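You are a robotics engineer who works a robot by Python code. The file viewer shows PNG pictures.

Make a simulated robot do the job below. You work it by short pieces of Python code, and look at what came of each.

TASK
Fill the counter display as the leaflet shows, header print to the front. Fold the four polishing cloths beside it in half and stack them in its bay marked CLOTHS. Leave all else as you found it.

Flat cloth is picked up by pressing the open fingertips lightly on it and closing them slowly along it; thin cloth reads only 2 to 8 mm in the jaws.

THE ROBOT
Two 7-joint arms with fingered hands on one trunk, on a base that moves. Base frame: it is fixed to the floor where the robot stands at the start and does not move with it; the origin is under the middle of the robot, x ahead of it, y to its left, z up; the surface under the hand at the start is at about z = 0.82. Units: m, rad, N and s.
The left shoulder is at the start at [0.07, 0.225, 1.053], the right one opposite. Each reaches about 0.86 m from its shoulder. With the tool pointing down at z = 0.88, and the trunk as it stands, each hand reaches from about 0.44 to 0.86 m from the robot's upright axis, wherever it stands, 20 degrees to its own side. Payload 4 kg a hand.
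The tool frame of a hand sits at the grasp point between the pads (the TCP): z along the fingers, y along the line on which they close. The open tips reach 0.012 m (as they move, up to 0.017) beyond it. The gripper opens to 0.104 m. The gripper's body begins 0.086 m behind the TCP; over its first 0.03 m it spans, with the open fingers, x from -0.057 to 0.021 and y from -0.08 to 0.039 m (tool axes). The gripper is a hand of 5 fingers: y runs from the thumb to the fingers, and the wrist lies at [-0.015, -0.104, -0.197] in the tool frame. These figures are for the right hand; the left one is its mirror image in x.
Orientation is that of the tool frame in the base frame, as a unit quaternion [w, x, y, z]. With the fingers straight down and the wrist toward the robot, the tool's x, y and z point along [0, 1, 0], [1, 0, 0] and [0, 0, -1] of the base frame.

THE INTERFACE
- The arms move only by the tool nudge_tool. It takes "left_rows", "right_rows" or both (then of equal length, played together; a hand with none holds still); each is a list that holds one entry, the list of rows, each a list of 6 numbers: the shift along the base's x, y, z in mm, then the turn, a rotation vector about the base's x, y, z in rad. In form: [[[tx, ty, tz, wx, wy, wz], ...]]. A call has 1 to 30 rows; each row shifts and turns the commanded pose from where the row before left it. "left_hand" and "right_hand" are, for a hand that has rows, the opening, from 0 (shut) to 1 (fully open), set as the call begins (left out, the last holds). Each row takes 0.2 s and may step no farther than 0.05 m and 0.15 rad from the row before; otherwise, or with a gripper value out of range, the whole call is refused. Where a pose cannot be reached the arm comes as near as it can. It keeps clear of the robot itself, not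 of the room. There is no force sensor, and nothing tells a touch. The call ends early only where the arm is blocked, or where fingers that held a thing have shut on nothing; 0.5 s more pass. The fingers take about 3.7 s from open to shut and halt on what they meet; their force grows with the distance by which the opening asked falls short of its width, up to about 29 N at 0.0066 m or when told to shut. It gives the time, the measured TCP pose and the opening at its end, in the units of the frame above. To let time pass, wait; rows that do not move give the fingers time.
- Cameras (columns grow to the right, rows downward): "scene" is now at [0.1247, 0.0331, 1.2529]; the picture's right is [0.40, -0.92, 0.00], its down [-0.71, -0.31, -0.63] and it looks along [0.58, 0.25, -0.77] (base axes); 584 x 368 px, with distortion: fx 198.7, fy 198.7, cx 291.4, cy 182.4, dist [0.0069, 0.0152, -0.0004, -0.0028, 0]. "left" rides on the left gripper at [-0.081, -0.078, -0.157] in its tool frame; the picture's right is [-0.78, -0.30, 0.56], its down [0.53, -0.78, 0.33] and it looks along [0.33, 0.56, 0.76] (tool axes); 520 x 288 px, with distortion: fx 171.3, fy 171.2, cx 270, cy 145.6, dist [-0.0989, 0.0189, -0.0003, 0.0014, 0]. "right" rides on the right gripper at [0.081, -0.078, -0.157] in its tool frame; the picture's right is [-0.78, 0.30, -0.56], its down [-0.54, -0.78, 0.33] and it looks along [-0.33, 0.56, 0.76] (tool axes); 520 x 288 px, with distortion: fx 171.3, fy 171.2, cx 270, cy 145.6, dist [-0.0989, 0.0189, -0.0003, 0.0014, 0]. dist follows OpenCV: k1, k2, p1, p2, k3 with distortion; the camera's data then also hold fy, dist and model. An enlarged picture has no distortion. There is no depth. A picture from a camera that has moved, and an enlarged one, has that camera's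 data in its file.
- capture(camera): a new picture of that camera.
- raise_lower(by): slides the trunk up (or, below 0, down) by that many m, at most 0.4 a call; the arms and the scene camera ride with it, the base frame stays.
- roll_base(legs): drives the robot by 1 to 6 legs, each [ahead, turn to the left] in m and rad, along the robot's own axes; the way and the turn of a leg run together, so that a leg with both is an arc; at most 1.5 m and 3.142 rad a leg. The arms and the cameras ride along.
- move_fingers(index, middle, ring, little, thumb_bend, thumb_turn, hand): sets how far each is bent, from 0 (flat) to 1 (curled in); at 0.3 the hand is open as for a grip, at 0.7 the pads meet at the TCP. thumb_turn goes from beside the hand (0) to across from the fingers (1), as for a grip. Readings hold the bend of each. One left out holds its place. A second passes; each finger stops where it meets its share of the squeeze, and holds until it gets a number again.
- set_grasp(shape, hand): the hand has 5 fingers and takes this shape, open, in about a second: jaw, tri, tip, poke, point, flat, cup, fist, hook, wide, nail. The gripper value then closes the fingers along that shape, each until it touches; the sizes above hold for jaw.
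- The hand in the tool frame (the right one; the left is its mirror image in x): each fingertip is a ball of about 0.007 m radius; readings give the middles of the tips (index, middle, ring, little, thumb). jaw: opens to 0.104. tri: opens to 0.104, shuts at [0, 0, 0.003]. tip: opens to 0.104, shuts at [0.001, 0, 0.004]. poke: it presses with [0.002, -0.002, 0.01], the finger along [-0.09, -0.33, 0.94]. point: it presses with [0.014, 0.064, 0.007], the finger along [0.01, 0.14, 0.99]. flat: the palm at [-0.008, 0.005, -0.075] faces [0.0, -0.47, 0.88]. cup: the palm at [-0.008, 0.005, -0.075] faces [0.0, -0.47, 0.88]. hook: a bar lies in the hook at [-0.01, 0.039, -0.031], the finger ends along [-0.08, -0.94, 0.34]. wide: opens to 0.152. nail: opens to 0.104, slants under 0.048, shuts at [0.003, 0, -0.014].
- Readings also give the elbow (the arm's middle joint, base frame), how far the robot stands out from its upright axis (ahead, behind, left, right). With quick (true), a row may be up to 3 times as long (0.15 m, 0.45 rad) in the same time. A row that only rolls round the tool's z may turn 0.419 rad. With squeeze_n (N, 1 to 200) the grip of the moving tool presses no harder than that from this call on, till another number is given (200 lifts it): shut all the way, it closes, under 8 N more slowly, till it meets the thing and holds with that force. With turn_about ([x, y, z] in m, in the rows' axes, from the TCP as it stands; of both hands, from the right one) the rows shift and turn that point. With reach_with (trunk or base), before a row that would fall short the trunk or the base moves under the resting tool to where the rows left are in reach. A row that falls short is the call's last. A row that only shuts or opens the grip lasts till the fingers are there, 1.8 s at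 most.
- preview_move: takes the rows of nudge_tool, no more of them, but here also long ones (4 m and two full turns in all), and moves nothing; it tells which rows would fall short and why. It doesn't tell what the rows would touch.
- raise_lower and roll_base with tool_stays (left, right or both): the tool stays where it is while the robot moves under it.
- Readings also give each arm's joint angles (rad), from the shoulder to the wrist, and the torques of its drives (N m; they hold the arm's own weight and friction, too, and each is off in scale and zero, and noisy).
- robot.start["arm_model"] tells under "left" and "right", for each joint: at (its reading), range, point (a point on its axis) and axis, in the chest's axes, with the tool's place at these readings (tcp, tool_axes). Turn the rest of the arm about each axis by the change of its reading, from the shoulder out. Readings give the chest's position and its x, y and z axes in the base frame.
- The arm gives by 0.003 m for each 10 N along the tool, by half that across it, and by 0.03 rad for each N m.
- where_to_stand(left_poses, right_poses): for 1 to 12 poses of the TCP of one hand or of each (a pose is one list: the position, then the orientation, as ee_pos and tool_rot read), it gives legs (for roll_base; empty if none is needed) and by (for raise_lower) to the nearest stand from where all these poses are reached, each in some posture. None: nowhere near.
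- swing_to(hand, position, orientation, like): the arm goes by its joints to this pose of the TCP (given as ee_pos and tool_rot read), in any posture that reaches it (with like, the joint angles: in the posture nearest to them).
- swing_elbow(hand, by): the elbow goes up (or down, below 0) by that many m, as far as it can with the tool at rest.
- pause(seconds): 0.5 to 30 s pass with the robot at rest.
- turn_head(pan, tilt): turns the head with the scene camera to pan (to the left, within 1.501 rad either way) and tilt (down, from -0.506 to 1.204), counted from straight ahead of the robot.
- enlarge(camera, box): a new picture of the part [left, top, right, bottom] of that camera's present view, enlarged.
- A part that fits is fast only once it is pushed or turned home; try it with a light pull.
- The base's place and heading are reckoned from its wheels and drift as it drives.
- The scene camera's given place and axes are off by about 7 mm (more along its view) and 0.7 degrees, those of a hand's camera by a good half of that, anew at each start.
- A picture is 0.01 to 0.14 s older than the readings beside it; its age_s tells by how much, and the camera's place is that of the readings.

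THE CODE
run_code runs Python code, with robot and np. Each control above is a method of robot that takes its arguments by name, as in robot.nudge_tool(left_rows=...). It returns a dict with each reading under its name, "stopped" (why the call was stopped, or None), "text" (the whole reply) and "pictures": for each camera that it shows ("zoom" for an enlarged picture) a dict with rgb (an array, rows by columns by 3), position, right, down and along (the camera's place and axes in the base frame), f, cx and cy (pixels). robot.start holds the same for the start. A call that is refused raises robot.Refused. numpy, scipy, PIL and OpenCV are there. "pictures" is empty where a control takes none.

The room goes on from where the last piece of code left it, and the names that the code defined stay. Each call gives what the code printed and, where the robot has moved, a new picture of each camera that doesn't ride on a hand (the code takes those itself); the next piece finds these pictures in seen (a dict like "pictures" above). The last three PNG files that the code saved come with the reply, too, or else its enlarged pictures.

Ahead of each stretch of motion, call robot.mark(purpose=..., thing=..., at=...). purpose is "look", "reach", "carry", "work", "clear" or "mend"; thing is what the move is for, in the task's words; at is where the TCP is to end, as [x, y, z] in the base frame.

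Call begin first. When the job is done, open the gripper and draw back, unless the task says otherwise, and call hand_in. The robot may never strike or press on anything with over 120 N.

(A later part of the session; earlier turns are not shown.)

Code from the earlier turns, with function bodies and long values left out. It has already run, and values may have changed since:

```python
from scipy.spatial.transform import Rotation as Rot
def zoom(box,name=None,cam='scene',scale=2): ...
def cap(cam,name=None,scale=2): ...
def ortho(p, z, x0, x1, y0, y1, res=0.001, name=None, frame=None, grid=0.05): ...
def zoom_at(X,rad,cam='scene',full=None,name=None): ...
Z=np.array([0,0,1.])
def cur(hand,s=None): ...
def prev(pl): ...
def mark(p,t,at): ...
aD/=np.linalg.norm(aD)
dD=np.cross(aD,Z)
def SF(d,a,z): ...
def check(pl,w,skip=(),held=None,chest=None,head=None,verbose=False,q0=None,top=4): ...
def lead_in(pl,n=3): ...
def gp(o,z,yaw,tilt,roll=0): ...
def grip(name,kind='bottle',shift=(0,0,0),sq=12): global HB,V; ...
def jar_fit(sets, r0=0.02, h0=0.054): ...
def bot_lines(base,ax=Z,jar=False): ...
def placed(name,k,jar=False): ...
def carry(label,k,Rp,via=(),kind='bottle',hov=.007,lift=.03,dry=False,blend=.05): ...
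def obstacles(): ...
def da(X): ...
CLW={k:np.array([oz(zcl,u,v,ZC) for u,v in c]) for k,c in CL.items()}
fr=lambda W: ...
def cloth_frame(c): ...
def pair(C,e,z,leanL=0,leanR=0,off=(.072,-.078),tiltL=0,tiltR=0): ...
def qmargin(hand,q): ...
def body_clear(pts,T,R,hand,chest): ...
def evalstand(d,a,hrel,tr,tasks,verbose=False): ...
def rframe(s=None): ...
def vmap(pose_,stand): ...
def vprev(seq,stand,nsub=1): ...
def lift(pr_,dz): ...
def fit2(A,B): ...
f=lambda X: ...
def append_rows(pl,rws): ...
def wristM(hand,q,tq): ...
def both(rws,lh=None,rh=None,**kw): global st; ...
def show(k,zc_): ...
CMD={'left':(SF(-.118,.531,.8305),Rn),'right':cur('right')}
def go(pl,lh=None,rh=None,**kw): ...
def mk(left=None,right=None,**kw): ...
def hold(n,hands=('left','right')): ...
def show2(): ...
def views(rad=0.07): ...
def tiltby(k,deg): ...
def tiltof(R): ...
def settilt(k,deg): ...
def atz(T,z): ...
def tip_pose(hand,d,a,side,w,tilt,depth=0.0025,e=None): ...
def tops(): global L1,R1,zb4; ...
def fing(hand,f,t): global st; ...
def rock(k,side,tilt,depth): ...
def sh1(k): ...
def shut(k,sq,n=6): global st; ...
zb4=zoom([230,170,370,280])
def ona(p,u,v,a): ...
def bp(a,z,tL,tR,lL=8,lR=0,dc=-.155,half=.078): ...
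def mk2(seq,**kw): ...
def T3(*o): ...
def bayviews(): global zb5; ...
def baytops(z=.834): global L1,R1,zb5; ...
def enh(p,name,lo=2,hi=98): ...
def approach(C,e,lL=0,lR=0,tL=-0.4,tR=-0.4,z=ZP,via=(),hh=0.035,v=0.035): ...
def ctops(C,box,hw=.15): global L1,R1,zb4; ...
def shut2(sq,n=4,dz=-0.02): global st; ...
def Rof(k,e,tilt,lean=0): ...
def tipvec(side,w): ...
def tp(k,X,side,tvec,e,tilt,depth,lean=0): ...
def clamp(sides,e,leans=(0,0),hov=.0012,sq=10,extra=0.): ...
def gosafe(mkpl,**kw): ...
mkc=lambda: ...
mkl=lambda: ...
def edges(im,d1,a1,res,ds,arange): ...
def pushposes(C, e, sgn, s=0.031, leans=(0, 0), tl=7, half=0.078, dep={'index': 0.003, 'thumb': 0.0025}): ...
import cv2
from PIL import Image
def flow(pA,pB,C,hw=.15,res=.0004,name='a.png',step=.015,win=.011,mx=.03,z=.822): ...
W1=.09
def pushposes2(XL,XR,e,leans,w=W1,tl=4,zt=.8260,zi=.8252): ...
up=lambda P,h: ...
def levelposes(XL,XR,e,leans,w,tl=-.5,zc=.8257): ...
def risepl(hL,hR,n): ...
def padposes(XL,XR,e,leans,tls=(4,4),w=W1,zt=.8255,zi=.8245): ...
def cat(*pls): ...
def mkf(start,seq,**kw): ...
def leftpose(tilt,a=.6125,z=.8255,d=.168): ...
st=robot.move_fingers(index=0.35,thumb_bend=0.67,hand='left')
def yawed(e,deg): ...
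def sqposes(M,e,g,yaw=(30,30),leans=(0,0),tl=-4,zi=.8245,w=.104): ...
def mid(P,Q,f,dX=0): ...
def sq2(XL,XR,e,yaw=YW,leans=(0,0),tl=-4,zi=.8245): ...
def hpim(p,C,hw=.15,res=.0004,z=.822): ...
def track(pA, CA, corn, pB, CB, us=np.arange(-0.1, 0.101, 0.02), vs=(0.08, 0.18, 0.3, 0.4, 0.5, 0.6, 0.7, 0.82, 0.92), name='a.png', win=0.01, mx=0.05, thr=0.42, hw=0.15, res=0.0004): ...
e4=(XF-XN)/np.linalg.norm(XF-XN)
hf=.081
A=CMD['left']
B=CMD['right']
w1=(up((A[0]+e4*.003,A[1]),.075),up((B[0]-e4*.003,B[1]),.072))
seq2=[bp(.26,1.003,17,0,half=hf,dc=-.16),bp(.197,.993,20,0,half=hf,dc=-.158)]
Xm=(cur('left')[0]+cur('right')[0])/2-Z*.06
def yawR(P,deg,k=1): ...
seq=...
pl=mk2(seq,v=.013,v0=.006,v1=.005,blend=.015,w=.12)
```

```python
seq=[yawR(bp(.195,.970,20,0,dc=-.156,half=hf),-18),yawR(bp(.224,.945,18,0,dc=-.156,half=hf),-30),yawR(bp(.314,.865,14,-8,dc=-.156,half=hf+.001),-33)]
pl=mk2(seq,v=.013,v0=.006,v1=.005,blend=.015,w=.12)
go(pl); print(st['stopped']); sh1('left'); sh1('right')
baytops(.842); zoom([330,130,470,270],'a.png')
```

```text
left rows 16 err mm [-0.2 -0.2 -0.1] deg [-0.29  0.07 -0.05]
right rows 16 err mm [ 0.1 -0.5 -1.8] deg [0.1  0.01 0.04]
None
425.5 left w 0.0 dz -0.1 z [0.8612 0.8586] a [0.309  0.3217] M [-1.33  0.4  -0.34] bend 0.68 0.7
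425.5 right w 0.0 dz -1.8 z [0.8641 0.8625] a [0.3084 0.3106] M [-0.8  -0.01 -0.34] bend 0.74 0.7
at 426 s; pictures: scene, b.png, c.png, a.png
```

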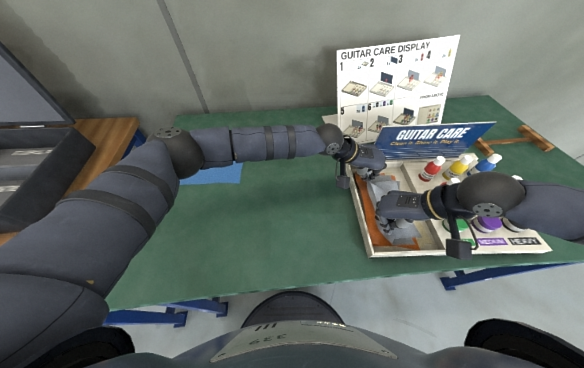

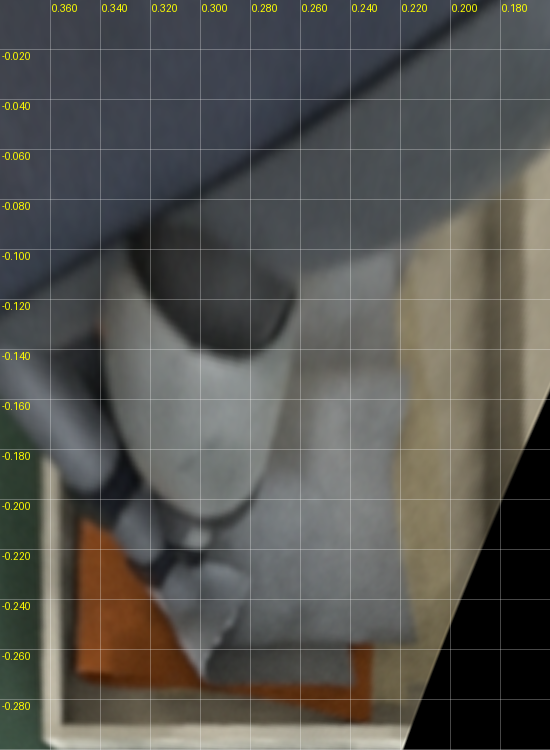

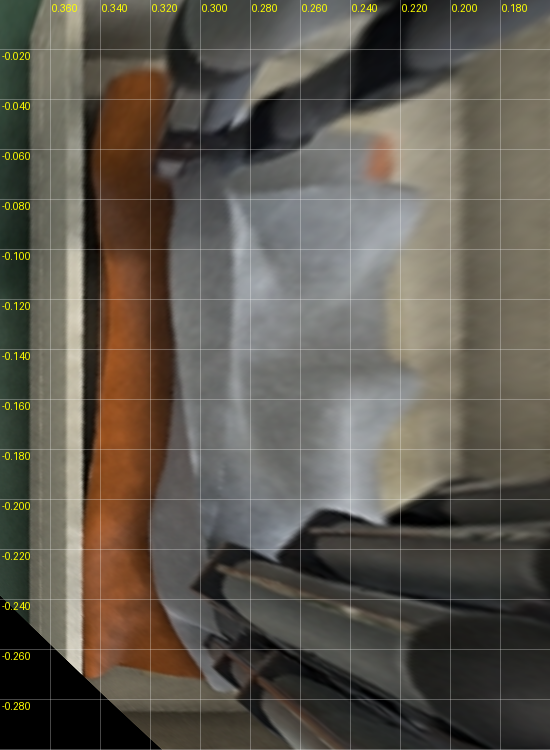

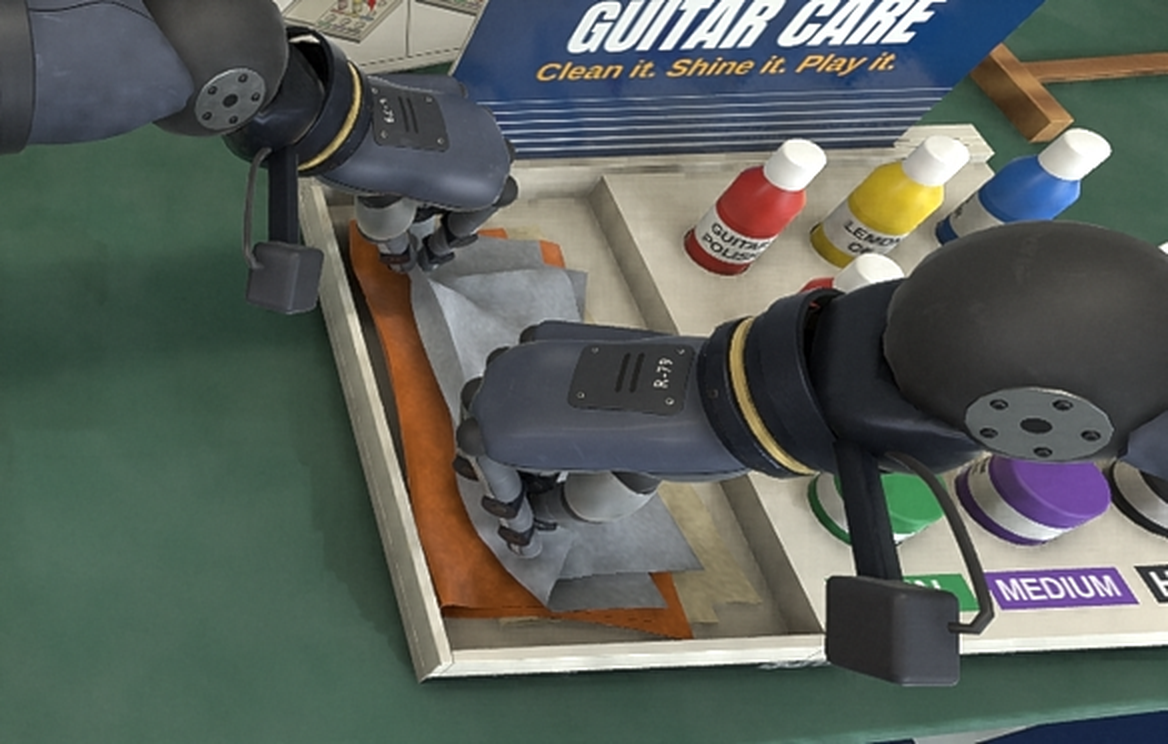

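```python
A=CMD['left'];B=CMD['right']
mark('clear','grey polishing cloth',B[0]+aD*.03+Z*.042)
seq=[((A[0]+aD*.005+dD*.003,A[1]),(B[0]+aD*.005-dD*.002,B[1])),((A[0]+aD*.016+dD*.004+Z*.012,A[1]),(B[0]+aD*.016-dD*.003+Z*.014,B[1])),((A[0]+aD*.03+Z*.042,A[1]),(B[0]+aD*.03+Z*.044,B[1]))]
pl=lead_in(mk2(seq,v=.008,v0=.003,v1=.006,blend=.004),3)
check(pl,(0,.022),skip=('table',))
go(pl,lh=.22,rh=.22); print(st['stopped']); sh1('left'); sh1('right')
baytops(.842); zoom([330,130,470,270],'a.png')
```

```text
left n 11 ik err 0.0002 q end [ 1.38  0.14 -1.61  1.5   1.46 -0.6  -0.27] elbow [0.78 0.84 1.1 ]
right n 11 ik err 0.0085 q end [ 1.22  1.38 -1.4   2.48  1.36 -1.01  0.09] elbow [0.27 0.19 1.14]
[(0.007, 'l', 'wallL', 5, 48), (0.009, 'r', 'wallL', 5, 0), (0.017, 'l', 'header', 4, 36), (0.022, 'l', 'rail', 0, 36)]
arm-arm [ 0.058 11.   ]
left rows 11 err mm [-0.5 -0.8  0.1] deg [-0.32 -0.02  0.08]
right rows 11 err mm [ 0.8 -1.6 -2.6] deg [ 0.2  -0.04  0.04]
None
430.2 left w 0.0235 dz 0.1 z [0.9076 0.9001] a [0.3241 0.3617] M [-1.4   0.33 -0.42] bend 0.61 0.62
430.2 right w 0.0235 dz -2.6 z [0.9002 0.9061] a [0.3569 0.3258] M [-0.81 -0.23 -0.15] bend 0.61 0.61
at 430 s; pictures: scene, b.png, c.png, a.png
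```

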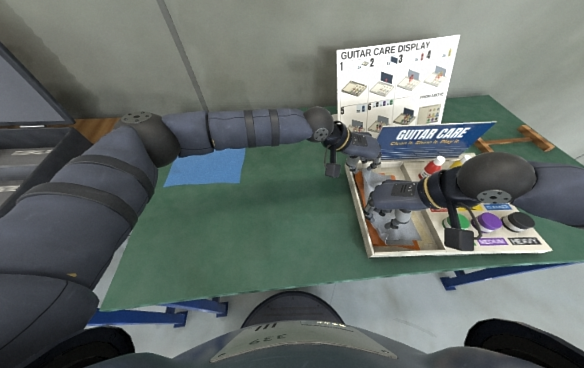

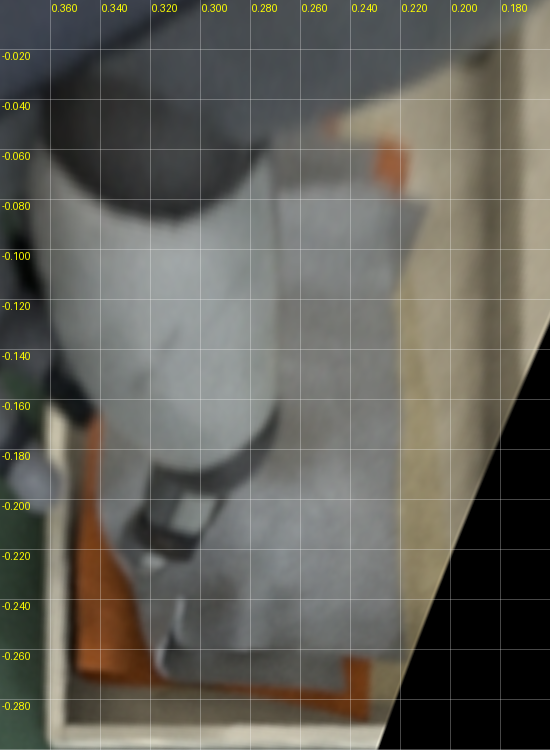

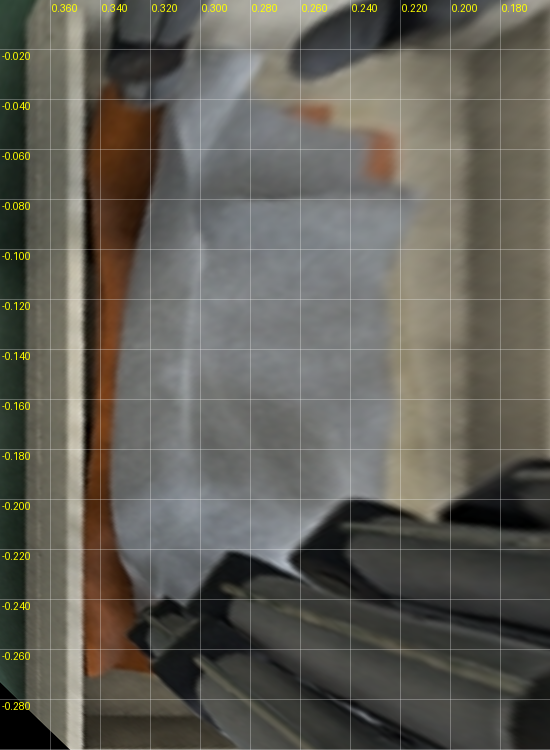

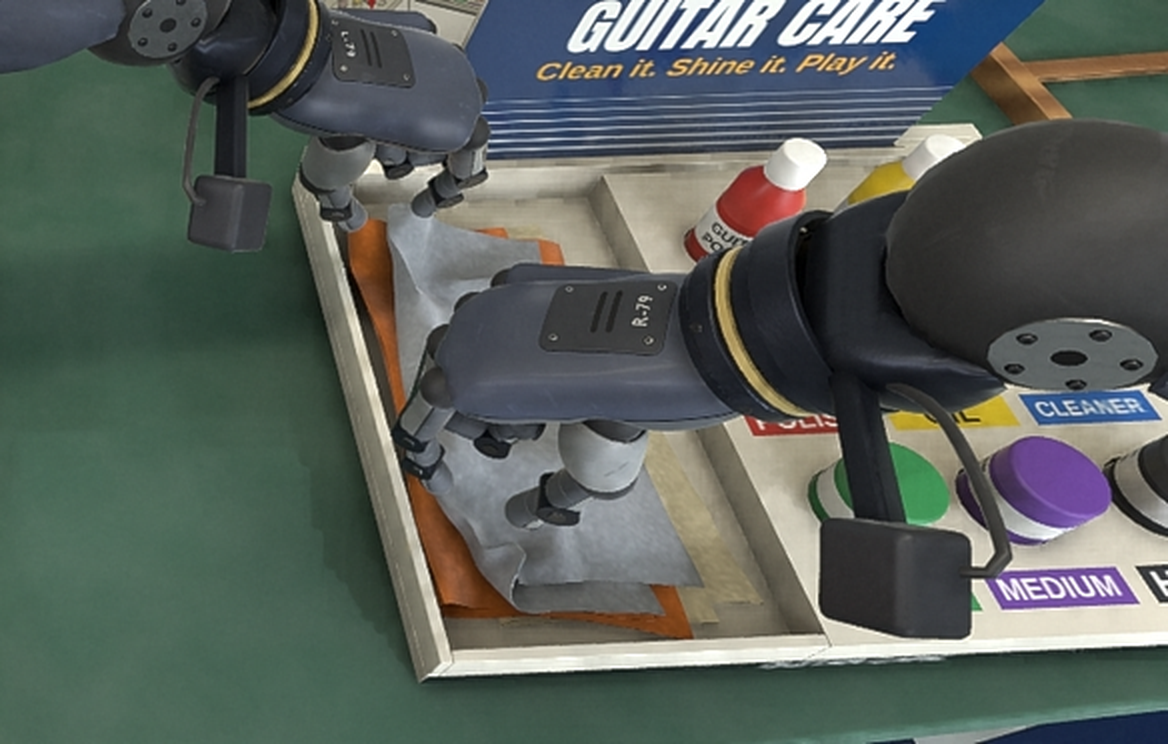

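```python
Xf=SF(-.075,.27,.845)
zoom_at(Xf,.06,'scene',name='a.png'); zoom_at(Xf,.07,'right',name='b.png'); zoom_at(Xf,.06,'left',name='c.png')
```

```text
at 430 s; pictures: a.png, b.png, c.png
```

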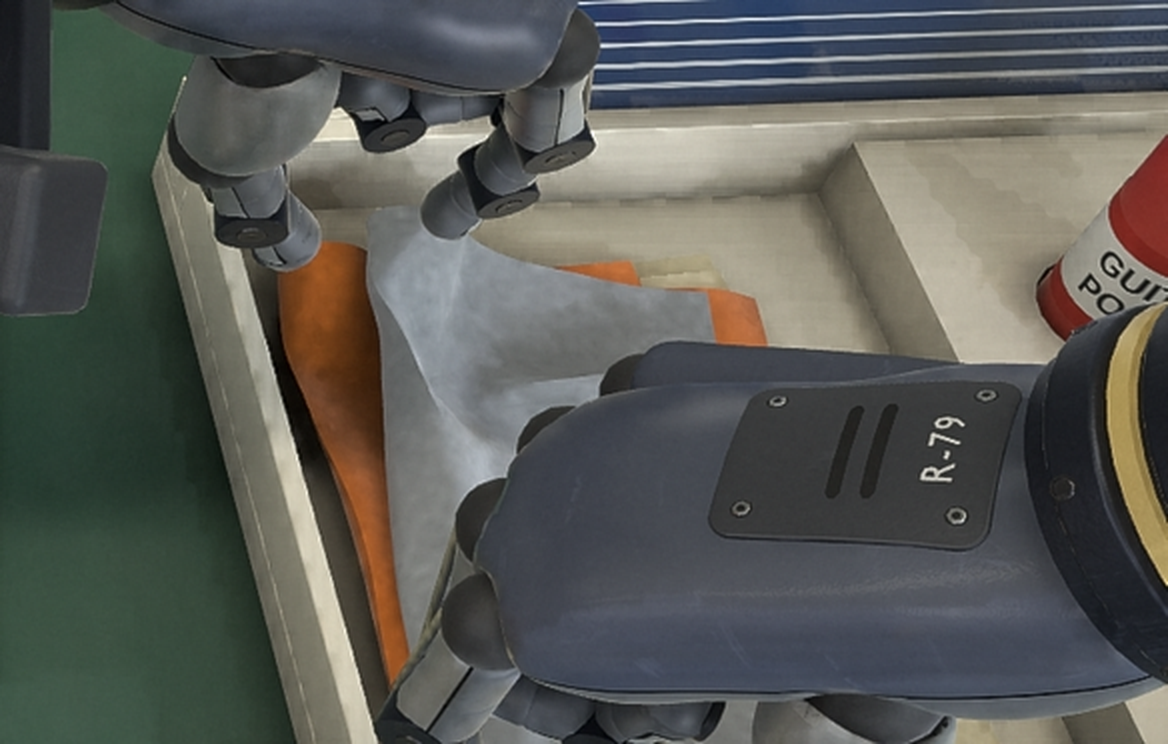

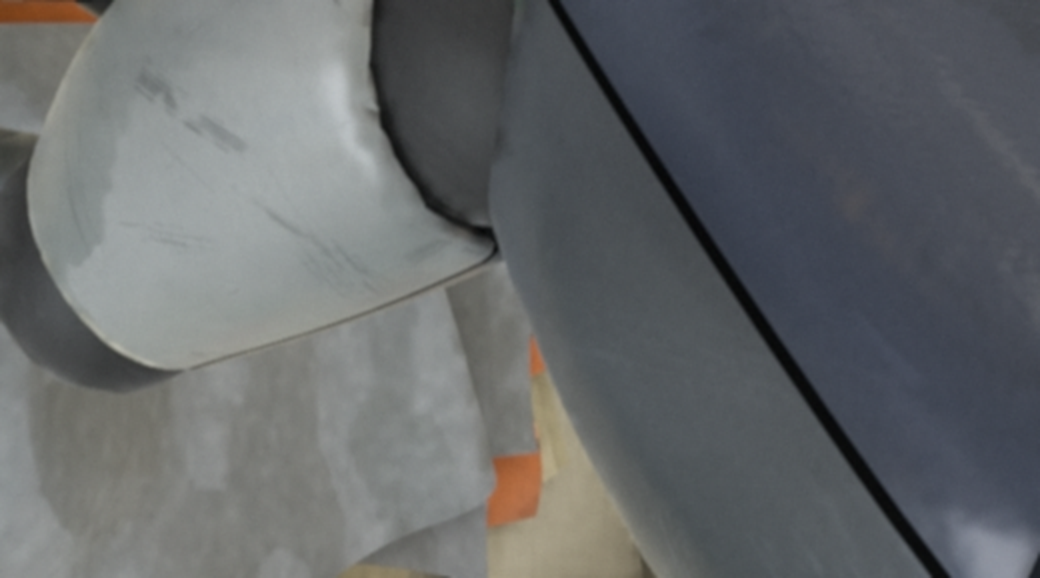

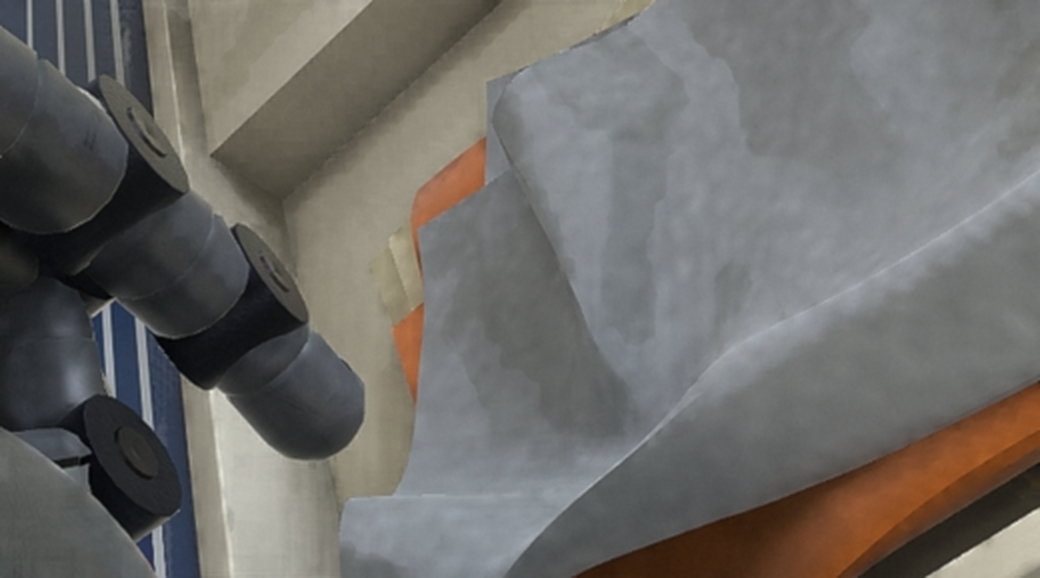

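```python
Cb,eb=cloth_frame(CLW['blue']); print(Cb,eb,da(Cb))
via=bp(.60,.90,4,-4,12,5,dc=-.02,half=.08)
A=CMD['left'];B=CMD['right']
v1=mid(A,via[0],.35,Z*.012-dD*.012),mid(B,via[1],.35,Z*.012)
pl=mk2([v1,via],v=.032,v0=.01,v1=.015,blend=.04,w=.1)
print(len(pl['left']['rows'])); check(pl,(.0235,W1),skip=('table',))
mark('reach','blue polishing cloth',atz(Cb-eb*.078,.83))
go(pl,lh=W1/.104,rh=W1/.104); print(st['stopped']); sh1('left'); sh1('right')
zbl=zoom([155,120,260,195],'a.png'); d0,a0=da(Cb)[0]; ortho(zbl,.822,d0-.15,d0+.15,a0-.15,a0+.15,res=.0004,name='b.png',frame=fr,grid=.02)
zbay=zoom([335,140,465,270],'c.png')
```

```text
[1.0058 0.8066 0.822 ] [ 0.9497 -0.3132  0.    ] [[0.0728 0.8325]]
11
left n 11 ik err 0.0002 q end [ 1.38  0.57 -1.49  1.37  1.86 -0.89 -0.99] elbow [0.79 0.99 1.11]
right n 11 ik err 0.0086 q end [ 1.31  0.39 -1.44  1.79  1.4  -1.07 -0.26] elbow [0.55 0.31 1.08]
[(0.028, 'l', 'header', 0, 40), (0.037, 'l', 'wallL', 0, 48), (0.04, 'r', 'wallL', 0, 12), (0.055, 'l', 'rail', 2, 24)]
arm-arm [ 0.04 11.  ]
left rows 11 err mm [ 0.4  0.2 -0.3] deg [-0.4   0.11  0.03]
right rows 11 err mm [ 0.1 -0.1 -2.1] deg [0.02 0.38 0.02]
None
432.9 left w 0.0886 dz -0.3 z [0.9006 0.8926] a [0.5487 0.6527] M [-0.85  0.54 -0.64] bend 0.35 0.36
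432.9 right w 0.0898 dz -2.1 z [0.8897 0.8989] a [0.6512 0.547 ] M [-0.94 -0.35 -0.  ] bend 0.35 0.36
at 433 s; pictures: scene, a.png, b.png, c.png
```

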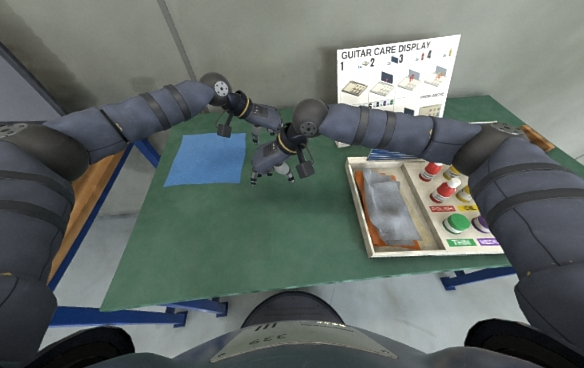

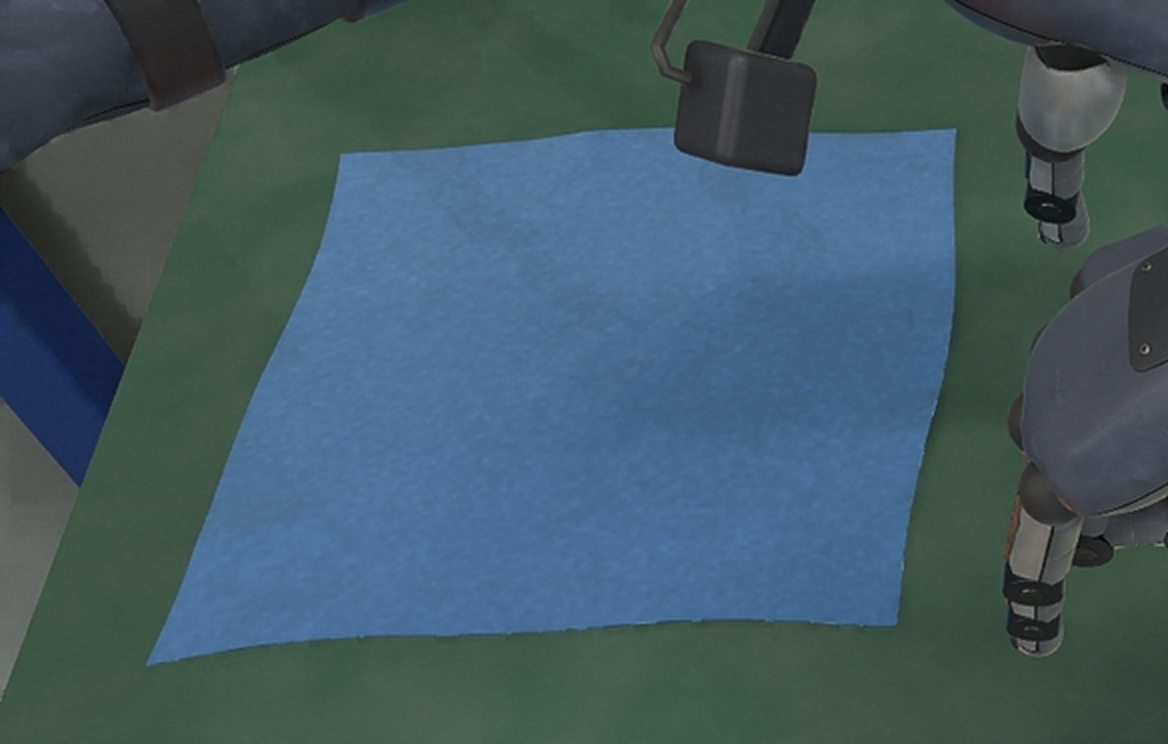

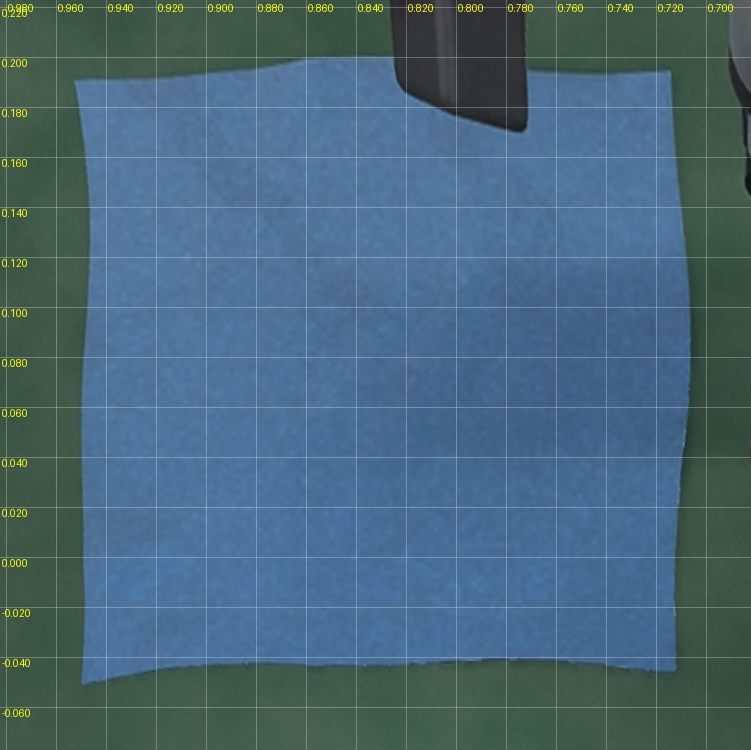

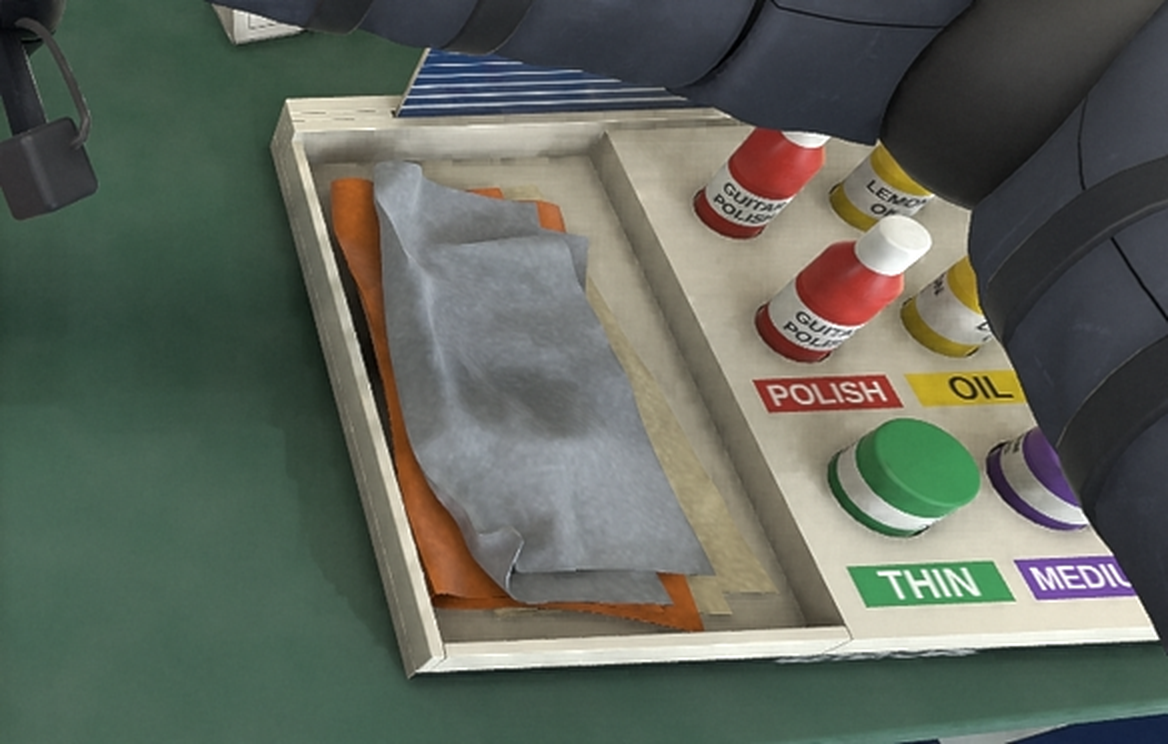

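```python
im=ortho(zbay,.842,-.30,.0,.16,.38,res=.0004,name='a.png',frame=fr,grid=.02)
hsv=cv2.cvtColor(im,cv2.COLOR_RGB2HSV).astype(int); r,g,b=[im[...,i].astype(int) for i in range(3)]
m=((b-r)>-3)&(im.sum(2)>150); m=cv2.morphologyEx(m.astype(np.uint8),cv2.MORPH_CLOSE,np.ones((9,9),np.uint8)); m=cv2.morphologyEx(m,cv2.MORPH_OPEN,np.ones((9,9),np.uint8))
n,lab,stt,_=cv2.connectedComponentsWithStats(m); k=1+stt[1:,4].argmax(); mk_=(lab==k).astype(np.uint8)
cnt=max(cv2.findContours(mk_,cv2.RETR_EXTERNAL,cv2.CHAIN_APPROX_NONE)[0],key=len)
print('area',cv2.contourArea(cnt)*.0004**2,'hull',cv2.contourArea(cv2.convexHull(cnt))*.0004**2,'flat',.24**2)
im2=im.copy(); cv2.drawContours(im2,[cnt],-1,(255,0,0),1); Image.fromarray(im2).save('b.png')
```

```text
area 0.0235472 hull 0.02582312 flat 0.0576
at 433 s; pictures: a.png, b.png
```

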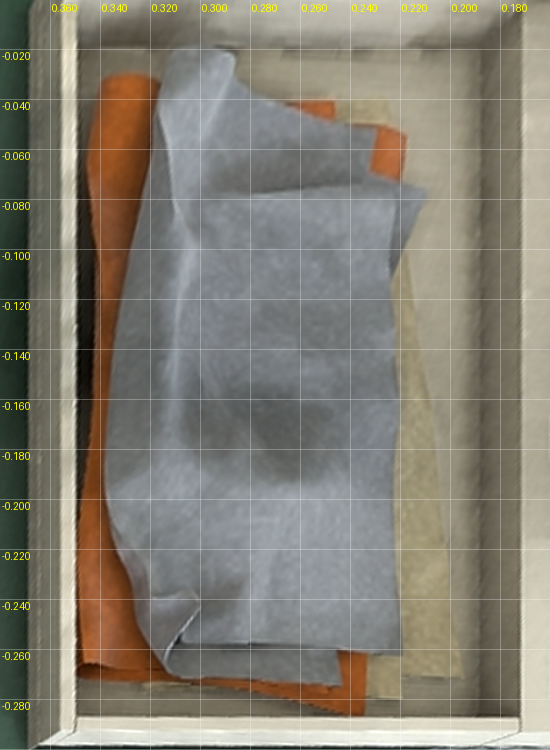

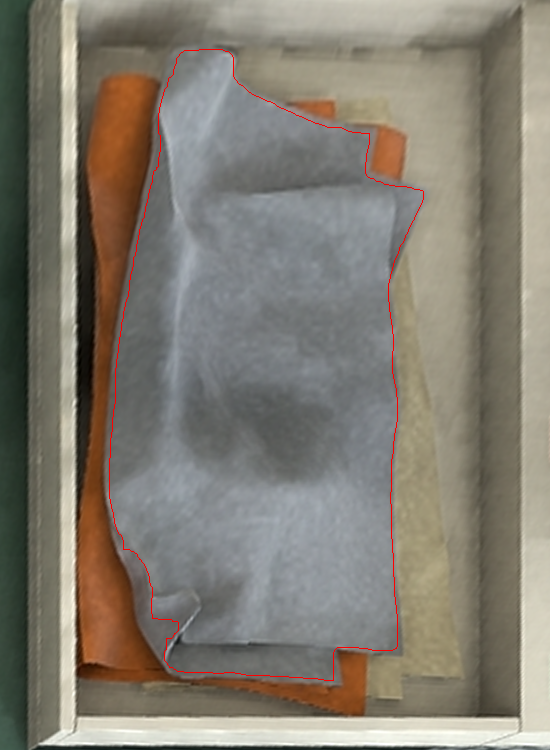

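```python
BC=[(-0.047,0.9495),(-0.043,0.7125),(0.195,0.7135),(0.192,0.950)]
eb=dD.copy(); lb=np.cross(Z,eb)
for dfar,yw,ln in((.145,(40,50),(0,0)),(.145,(40,40),(0,8)),(.145,(40,30),(0,14)),(.135,(40,45),(0,6)),(.145,(40,60),(0,0))):
    Mf=SF(dfar,.8295,0)
    s0=sq2(Mf+lb*.040,Mf-lb*.036,eb,yaw=yw,leans=ln,zi=.8250); s1=sq2(Mf+lb*.003,Mf-lb*.013,eb,yaw=yw,leans=ln,zi=.8250)
    v=(mid(CMD['left'],up(s0[0],.03),.6,lb*.03),mid(CMD['right'],up(s0[1],.03),.35,-lb*.01))
    pl=mk2([v,(up(s0[0],.03),up(s0[1],.03)),s0,s1],v=.03,v0=.015,v1=.003,blend=.015,w=.1)
    print(dfar,yw,ln); check(pl,.104,skip=('table',))
```

```text
0.145 (40, 50) (0, 0)
left n 17 ik err 0.0001 q end [ 1.31  0.83 -1.52  1.01  1.92 -0.93 -0.84] elbow [0.77 1.07 1.1 ]
right n 17 ik err 0.0317 q end [ 1.32 -0.37 -1.57  0.52  1.23 -0.8   0.25] elbow [0.63 0.54 1.09]
[(0.115, 'r', 'header', 7, 'arm/held4'), (0.121, 'r', 'red2', 0, 'arm/held6'), (0.151, 'r', 'red1', 0, 'arm/held6'), (0.161, 'r', 'yel1', 0, 'arm/held6')]
arm-arm [-0.007 17.   ]
0.145 (40, 40) (0, 8)
left n 17 ik err 0.0001 q end [ 1.31  0.83 -1.52  1.01  1.92 -0.93 -0.84] elbow [0.77 1.07 1.1 ]
right n 17 ik err 0.0318 q end [ 1.32 -0.37 -1.57  0.53  1.19 -0.79  0.06] elbow [0.63 0.54 1.09]
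[(0.117, 'r', 'header', 8, 'arm/held4'), (0.121, 'r', 'red2', 0, 'arm/held6'), (0.151, 'r', 'red1', 0, 'arm/held6'), (0.161, 'r', 'yel1', 0, 'arm/held6')]
arm-arm [-0.006 17.   ]
0.145 (40, 30) (0, 14)
left n 17 ik err 0.0001 q end [ 1.31  0.83 -1.52  1.01  1.92 -0.93 -0.84] elbow [0.77 1.07 1.1 ]
right n 17 ik err 0.0291 q end [ 1.31 -0.37 -1.57  0.51  1.21 -0.75 -0.17] elbow [0.63 0.54 1.09]
[(0.116, 'r', 'header', 7, 'arm/held4'), (0.121, 'r', 'red2', 0, 'arm/held6'), (0.151, 'r', 'red1', 0, 'arm/held6'), (0.161, 'r', 'yel1', 0, 'arm/held6')]
arm-arm [-0.004 17.   ]
0.135 (40, 45) (0, 6)
left n 17 ik err 0.0001 q end [ 1.31  0.86 -1.53  1.07  1.91 -0.91 -0.81] elbow [0.76 1.08 1.1 ]
right n 17 ik err 0.0269 q end [ 1.31 -0.37 -1.57  0.57  1.14 -0.82  0.21] elbow [0.63 0.54 1.09]
[(0.117, 'r', 'header', 7, 'arm/held4'), (0.121, 'r', 'red2', 0, 'arm/held6'), (0.151, 'r', 'red1', 0, 'arm/held6'), (0.161, 'r', 'yel1', 0, 'arm/held6')]
arm-arm [-0.006 17.   ]
0.145 (40, 60) (0, 0)
left n 18 ik err 0.0001 q end [ 1.31  0.83 -1.52  1.01  1.92 -0.93 -0.84] elbow [0.77 1.07 1.1 ]
right n 18 ik err 0.0347 q end [ 1.31 -0.37 -1.57  0.59  1.05 -0.85  0.56] elbow [0.63 0.54 1.08]
[(0.118, 'r', 'header', 7, 'arm/held4'), (0.121, 'r', 'red2', 0, 'arm/held6'), (0.151, 'r', 'red1', 0, 'arm/held6'), (0.161, 'r', 'yel1', 0, 'arm/held6')]
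arm-arm [-0.007 18.   ]
at 433 s; pictures: none, as the robot has not moved
```

```python
Sx=cap('scene'); zoom([90,270,330,368],'a.png')
ortho(Sx,0.02,-.9,.1,-.1,1.3,res=.0015,name='b.png',frame=fr,grid=.1)
print(st['stands out'],robot.start['stands out'] if 'stands out' in robot.start else None)
```

```text
[0.66, 0.27, 0.46, 0.39] [0.68, 0.27, 0.61, 0.38]
at 433 s; pictures: a.png, b.png
```

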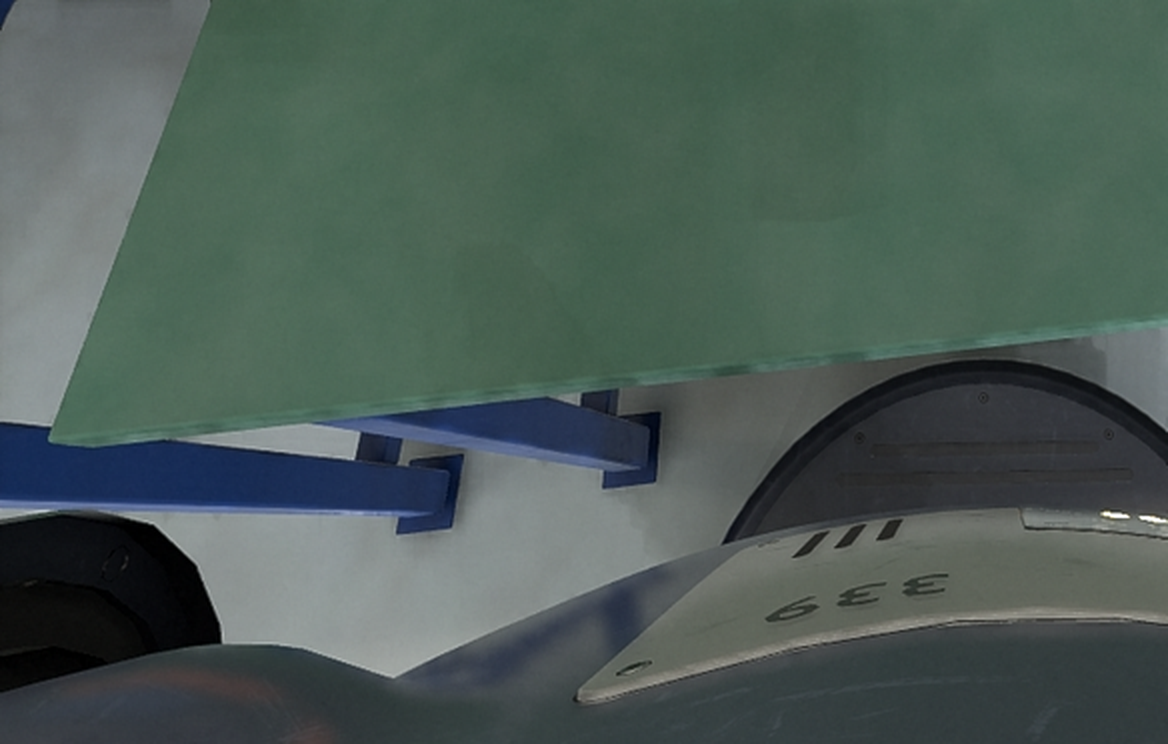

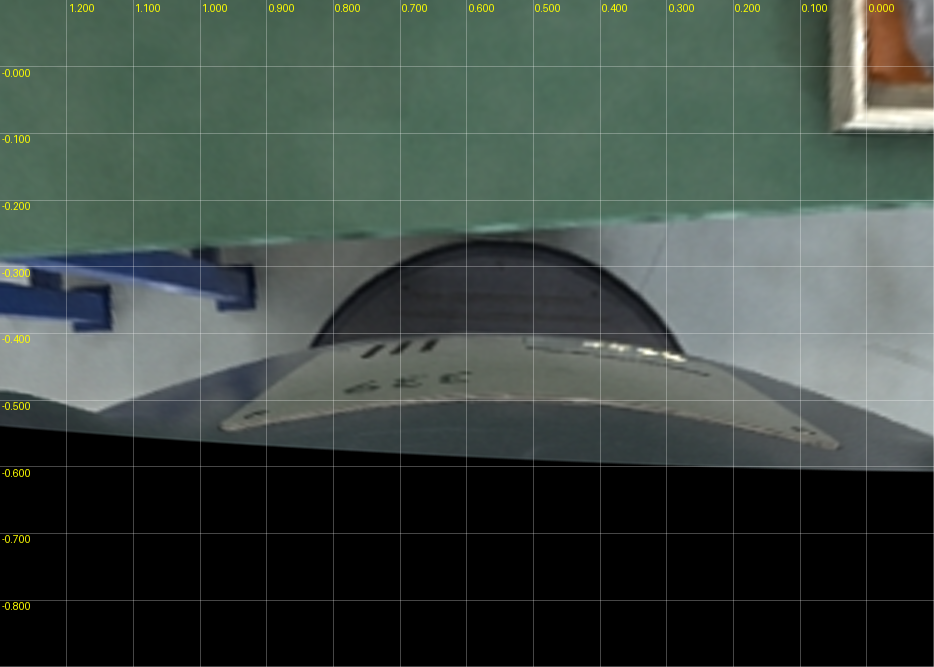

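```python
def resync():
    for k in('left','right'): CMD[k]=cur(k)
hd=st['robot x, y, heading'][2]; ch=np.array(st['chest position'])
# reach check from the turned heading
Mf=SF(.152,.8295,0)
for turn,yw in((.28,(55,35)),(.33,(58,33)),(.22,(50,40))):
    s0=sq2(Mf+lb*.040,Mf-lb*.038,eb,yaw=yw,zi=.8250); s1=sq2(Mf+lb*.008,Mf-lb*.008,eb,yaw=yw,zi=.8250)
    Rz=Rot.from_rotvec(Z*turn).as_matrix(); c0=np.r_[ch[:2],0]
    stt_=tuple((c0+Rz@(CMD[k][0]-c0),Rz@CMD[k][1]) for k in('left','right'))
    v=(mid(stt_[0],up(s0[0],.03),.6,lb*.03),mid(stt_[1],up(s0[1],.03),.35,-lb*.01))
    pl=mkf(stt_,[v,(up(s0[0],.03),up(s0[1],.03)),s0,s1],v=.03,v0=.015,v1=.003,blend=.015,w=.1)
    print(turn,np.round(da(np.array([stt_[0][0],stt_[1][0]])),3)); check(pl,.104,skip=('table',),head=hd+turn)
mark('reach','blue polishing cloth',s0[1][0])
st=robot.roll_base(legs=[[0,.28]]); print(st['stopped'],st['robot x, y, heading']); resync(); sh1('left'); sh1('right')
```

```text
0.28 [[ 0.024  0.768]
 [-0.13   0.724]]
left n 14 ik err 0.0002 q end [ 1.36  0.34 -1.58  0.74  1.82 -0.87 -0.61] elbow [0.73 1.04 1.1 ]
right n 14 ik err 0.0002 q end [ 1.3  -0.02 -1.41  0.63  1.32 -0.88 -0.08] elbow [0.7  0.52 1.08]
[(0.084, 'r', 'header', 3, 'arm/held6'), (0.159, 'r', 'wall', 14, 36), (0.164, 'l', 'wall', 12, 36), (0.182, 'r', 'wallL', 8, 'arm/held6')]
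arm-arm [-0.006 14.   ]
0.33 [[ 0.013  0.796]
 [-0.139  0.744]]
left n 14 ik err 0.0001 q end [ 1.37  0.26 -1.59  0.68  1.81 -0.86 -0.57] elbow [0.72 1.03 1.1 ]
right n 14 ik err 0.0002 q end [ 1.29  0.09 -1.41  0.73  1.32 -0.88 -0.06] elbow [0.71 0.51 1.08]
[(0.079, 'r', 'header', 4, 'arm/held6'), (0.158, 'r', 'wall', 14, 36), (0.166, 'l', 'wall', 12, 36), (0.179, 'r', 'wallL', 12, 'arm/held6')]
arm-arm [-0.006 14.   ]
0.22 [[ 0.036  0.733]
 [-0.12   0.698]]
left n 15 ik err 0.0002 q end [ 1.35  0.43 -1.55  0.76  1.86 -0.91 -0.72] elbow [0.74 1.04 1.1 ]
right n 15 ik err 0.0002 q end [ 1.31 -0.15 -1.41  0.51  1.28 -0.86 -0.02] elbow [0.68 0.54 1.08]
[(0.092, 'r', 'header', 5, 'arm/held6'), (0.161, 'l', 'wall', 12, 36), (0.162, 'r', 'wall', 15, 36), (0.167, 'r', 'red2', 1, 'arm/held6')]
arm-arm [-0.007 15.   ]
None [0.3249, 0.7478, -0.089]
434.3 left w 0.0886 dz 0.0 z [0.9003 0.8925] a [0.7155 0.816 ] M [-0.82  0.46 -0.51] bend 0.35 0.36
434.3 right w 0.0898 dz 0.0 z [0.8894 0.8984] a [0.7707 0.6702] M [-1.   -0.21 -0.28] bend 0.35 0.36
at 434 s; pictures: scene
```

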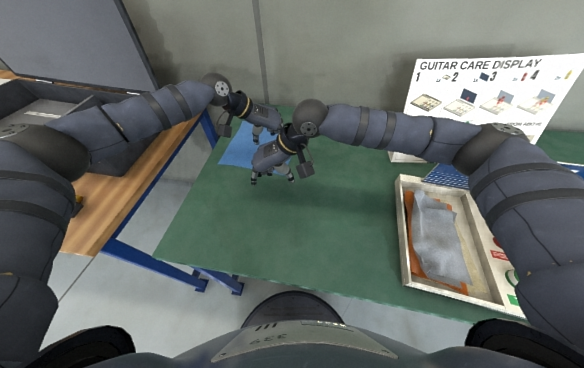

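```python
YB=(55,36); Mf=SF(.153,.8295,0)
s0=sq2(Mf+lb*.039,Mf-lb*.039,eb,yaw=YB,zi=.8250)
v=(mid(CMD['left'],up(s0[0],.02),.58,lb*.015),mid(CMD['right'],up(s0[1],.02),.42,-lb*.01))
pl=mk2([v,(up(s0[0],.018),up(s0[1],.018))],v=.032,v0=.012,v1=.006,blend=.04,w=.11)
print(len(pl['left']['rows'])); check(pl,.104,skip=('table',))
go(pl,lh=1,rh=1); print(st['stopped']); sh1('left'); sh1('right')
BOXB=[210,115,320,195]; ctops(Cb,BOXB)
o=track(zbl,Cb,BC,zb4,Cb,us=np.arange(-.1,.101,.02),vs=(.08,.15,.3,.5,.7,.78,.85),name='b.png',thr=.5,mx=.02)
for v in sorted(set(k[0] for k in o)): print(v,[(k[1],)+tuple(float(x) for x in o[k]) for k in o if k[0]==v and abs(k[1])<=20])
```

```text
11
left n 11 ik err 0.0002 q end [ 1.38  0.38 -1.55  0.7   1.85 -0.93 -0.69] elbow [0.73 1.04 1.11]
right n 11 ik err 0.0002 q end [ 1.32  0.1  -1.42  0.82  1.29 -0.91  0.02] elbow [0.69 0.48 1.08]
[(0.084, 'r', 'header', 4, 'arm/held6'), (0.161, 'r', 'wall', 11, 36), (0.163, 'l', 'wall', 11, 36), (0.177, 'r', 'wallL', 7, 'arm/held6')]
arm-arm [0.041 0.   ]
left rows 11 err mm [-0.  -0.1 -0.3] deg [0.16 0.2  0.03]
right rows 11 err mm [-0.2  0.4  0.4] deg [-0.01  0.25  0.01]
None
437.0 left w 0.1027 dz -0.3 z [0.8415 0.8514] a [0.8693 0.9357] M [-1.    0.27 -0.43] bend 0.31 0.3
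437.0 right w 0.0917 dz 0.4 z [0.8426 0.852 ] a [0.7901 0.6952] M [-0.96 -0.23 -0.15] bend 0.31 0.34
0.08 [(-20, -0.0256, 0.8117, 0.81), (0, -0.026, 0.8317, 0.82), (20, -0.026, 0.8517, 0.76)]
0.15 [(-20, -0.0088, 0.8117, 0.83), (0, -0.0092, 0.8317, 0.87), (20, -0.0092, 0.8517, 0.76)]
0.3 [(-20, 0.0272, 0.8117, 0.8), (0, 0.0268, 0.8313, 0.76), (20, 0.0264, 0.8513, 0.82)]
0.5 [(-20, 0.0752, 0.8117, 0.71), (0, 0.074, 0.8321, 0.75), (20, 0.074, 0.8521, 0.81)]
0.7 [(-20, 0.122, 0.8121, 0.73), (0, 0.122, 0.8321, 0.7), (20, 0.1216, 0.8521, 0.72)]
0.78 [(-20, 0.1416, 0.8121, 0.59), (0, 0.1408, 0.8317, 0.75), (20, 0.1404, 0.8521, 0.71)]
0.85 [(-20, 0.158, 0.8121, 0.51), (0, 0.158, 0.8317, 0.79), (20, 0.1576, 0.8521, 0.74)]
at 437 s; pictures: scene, a.png, c.png, b.png
```

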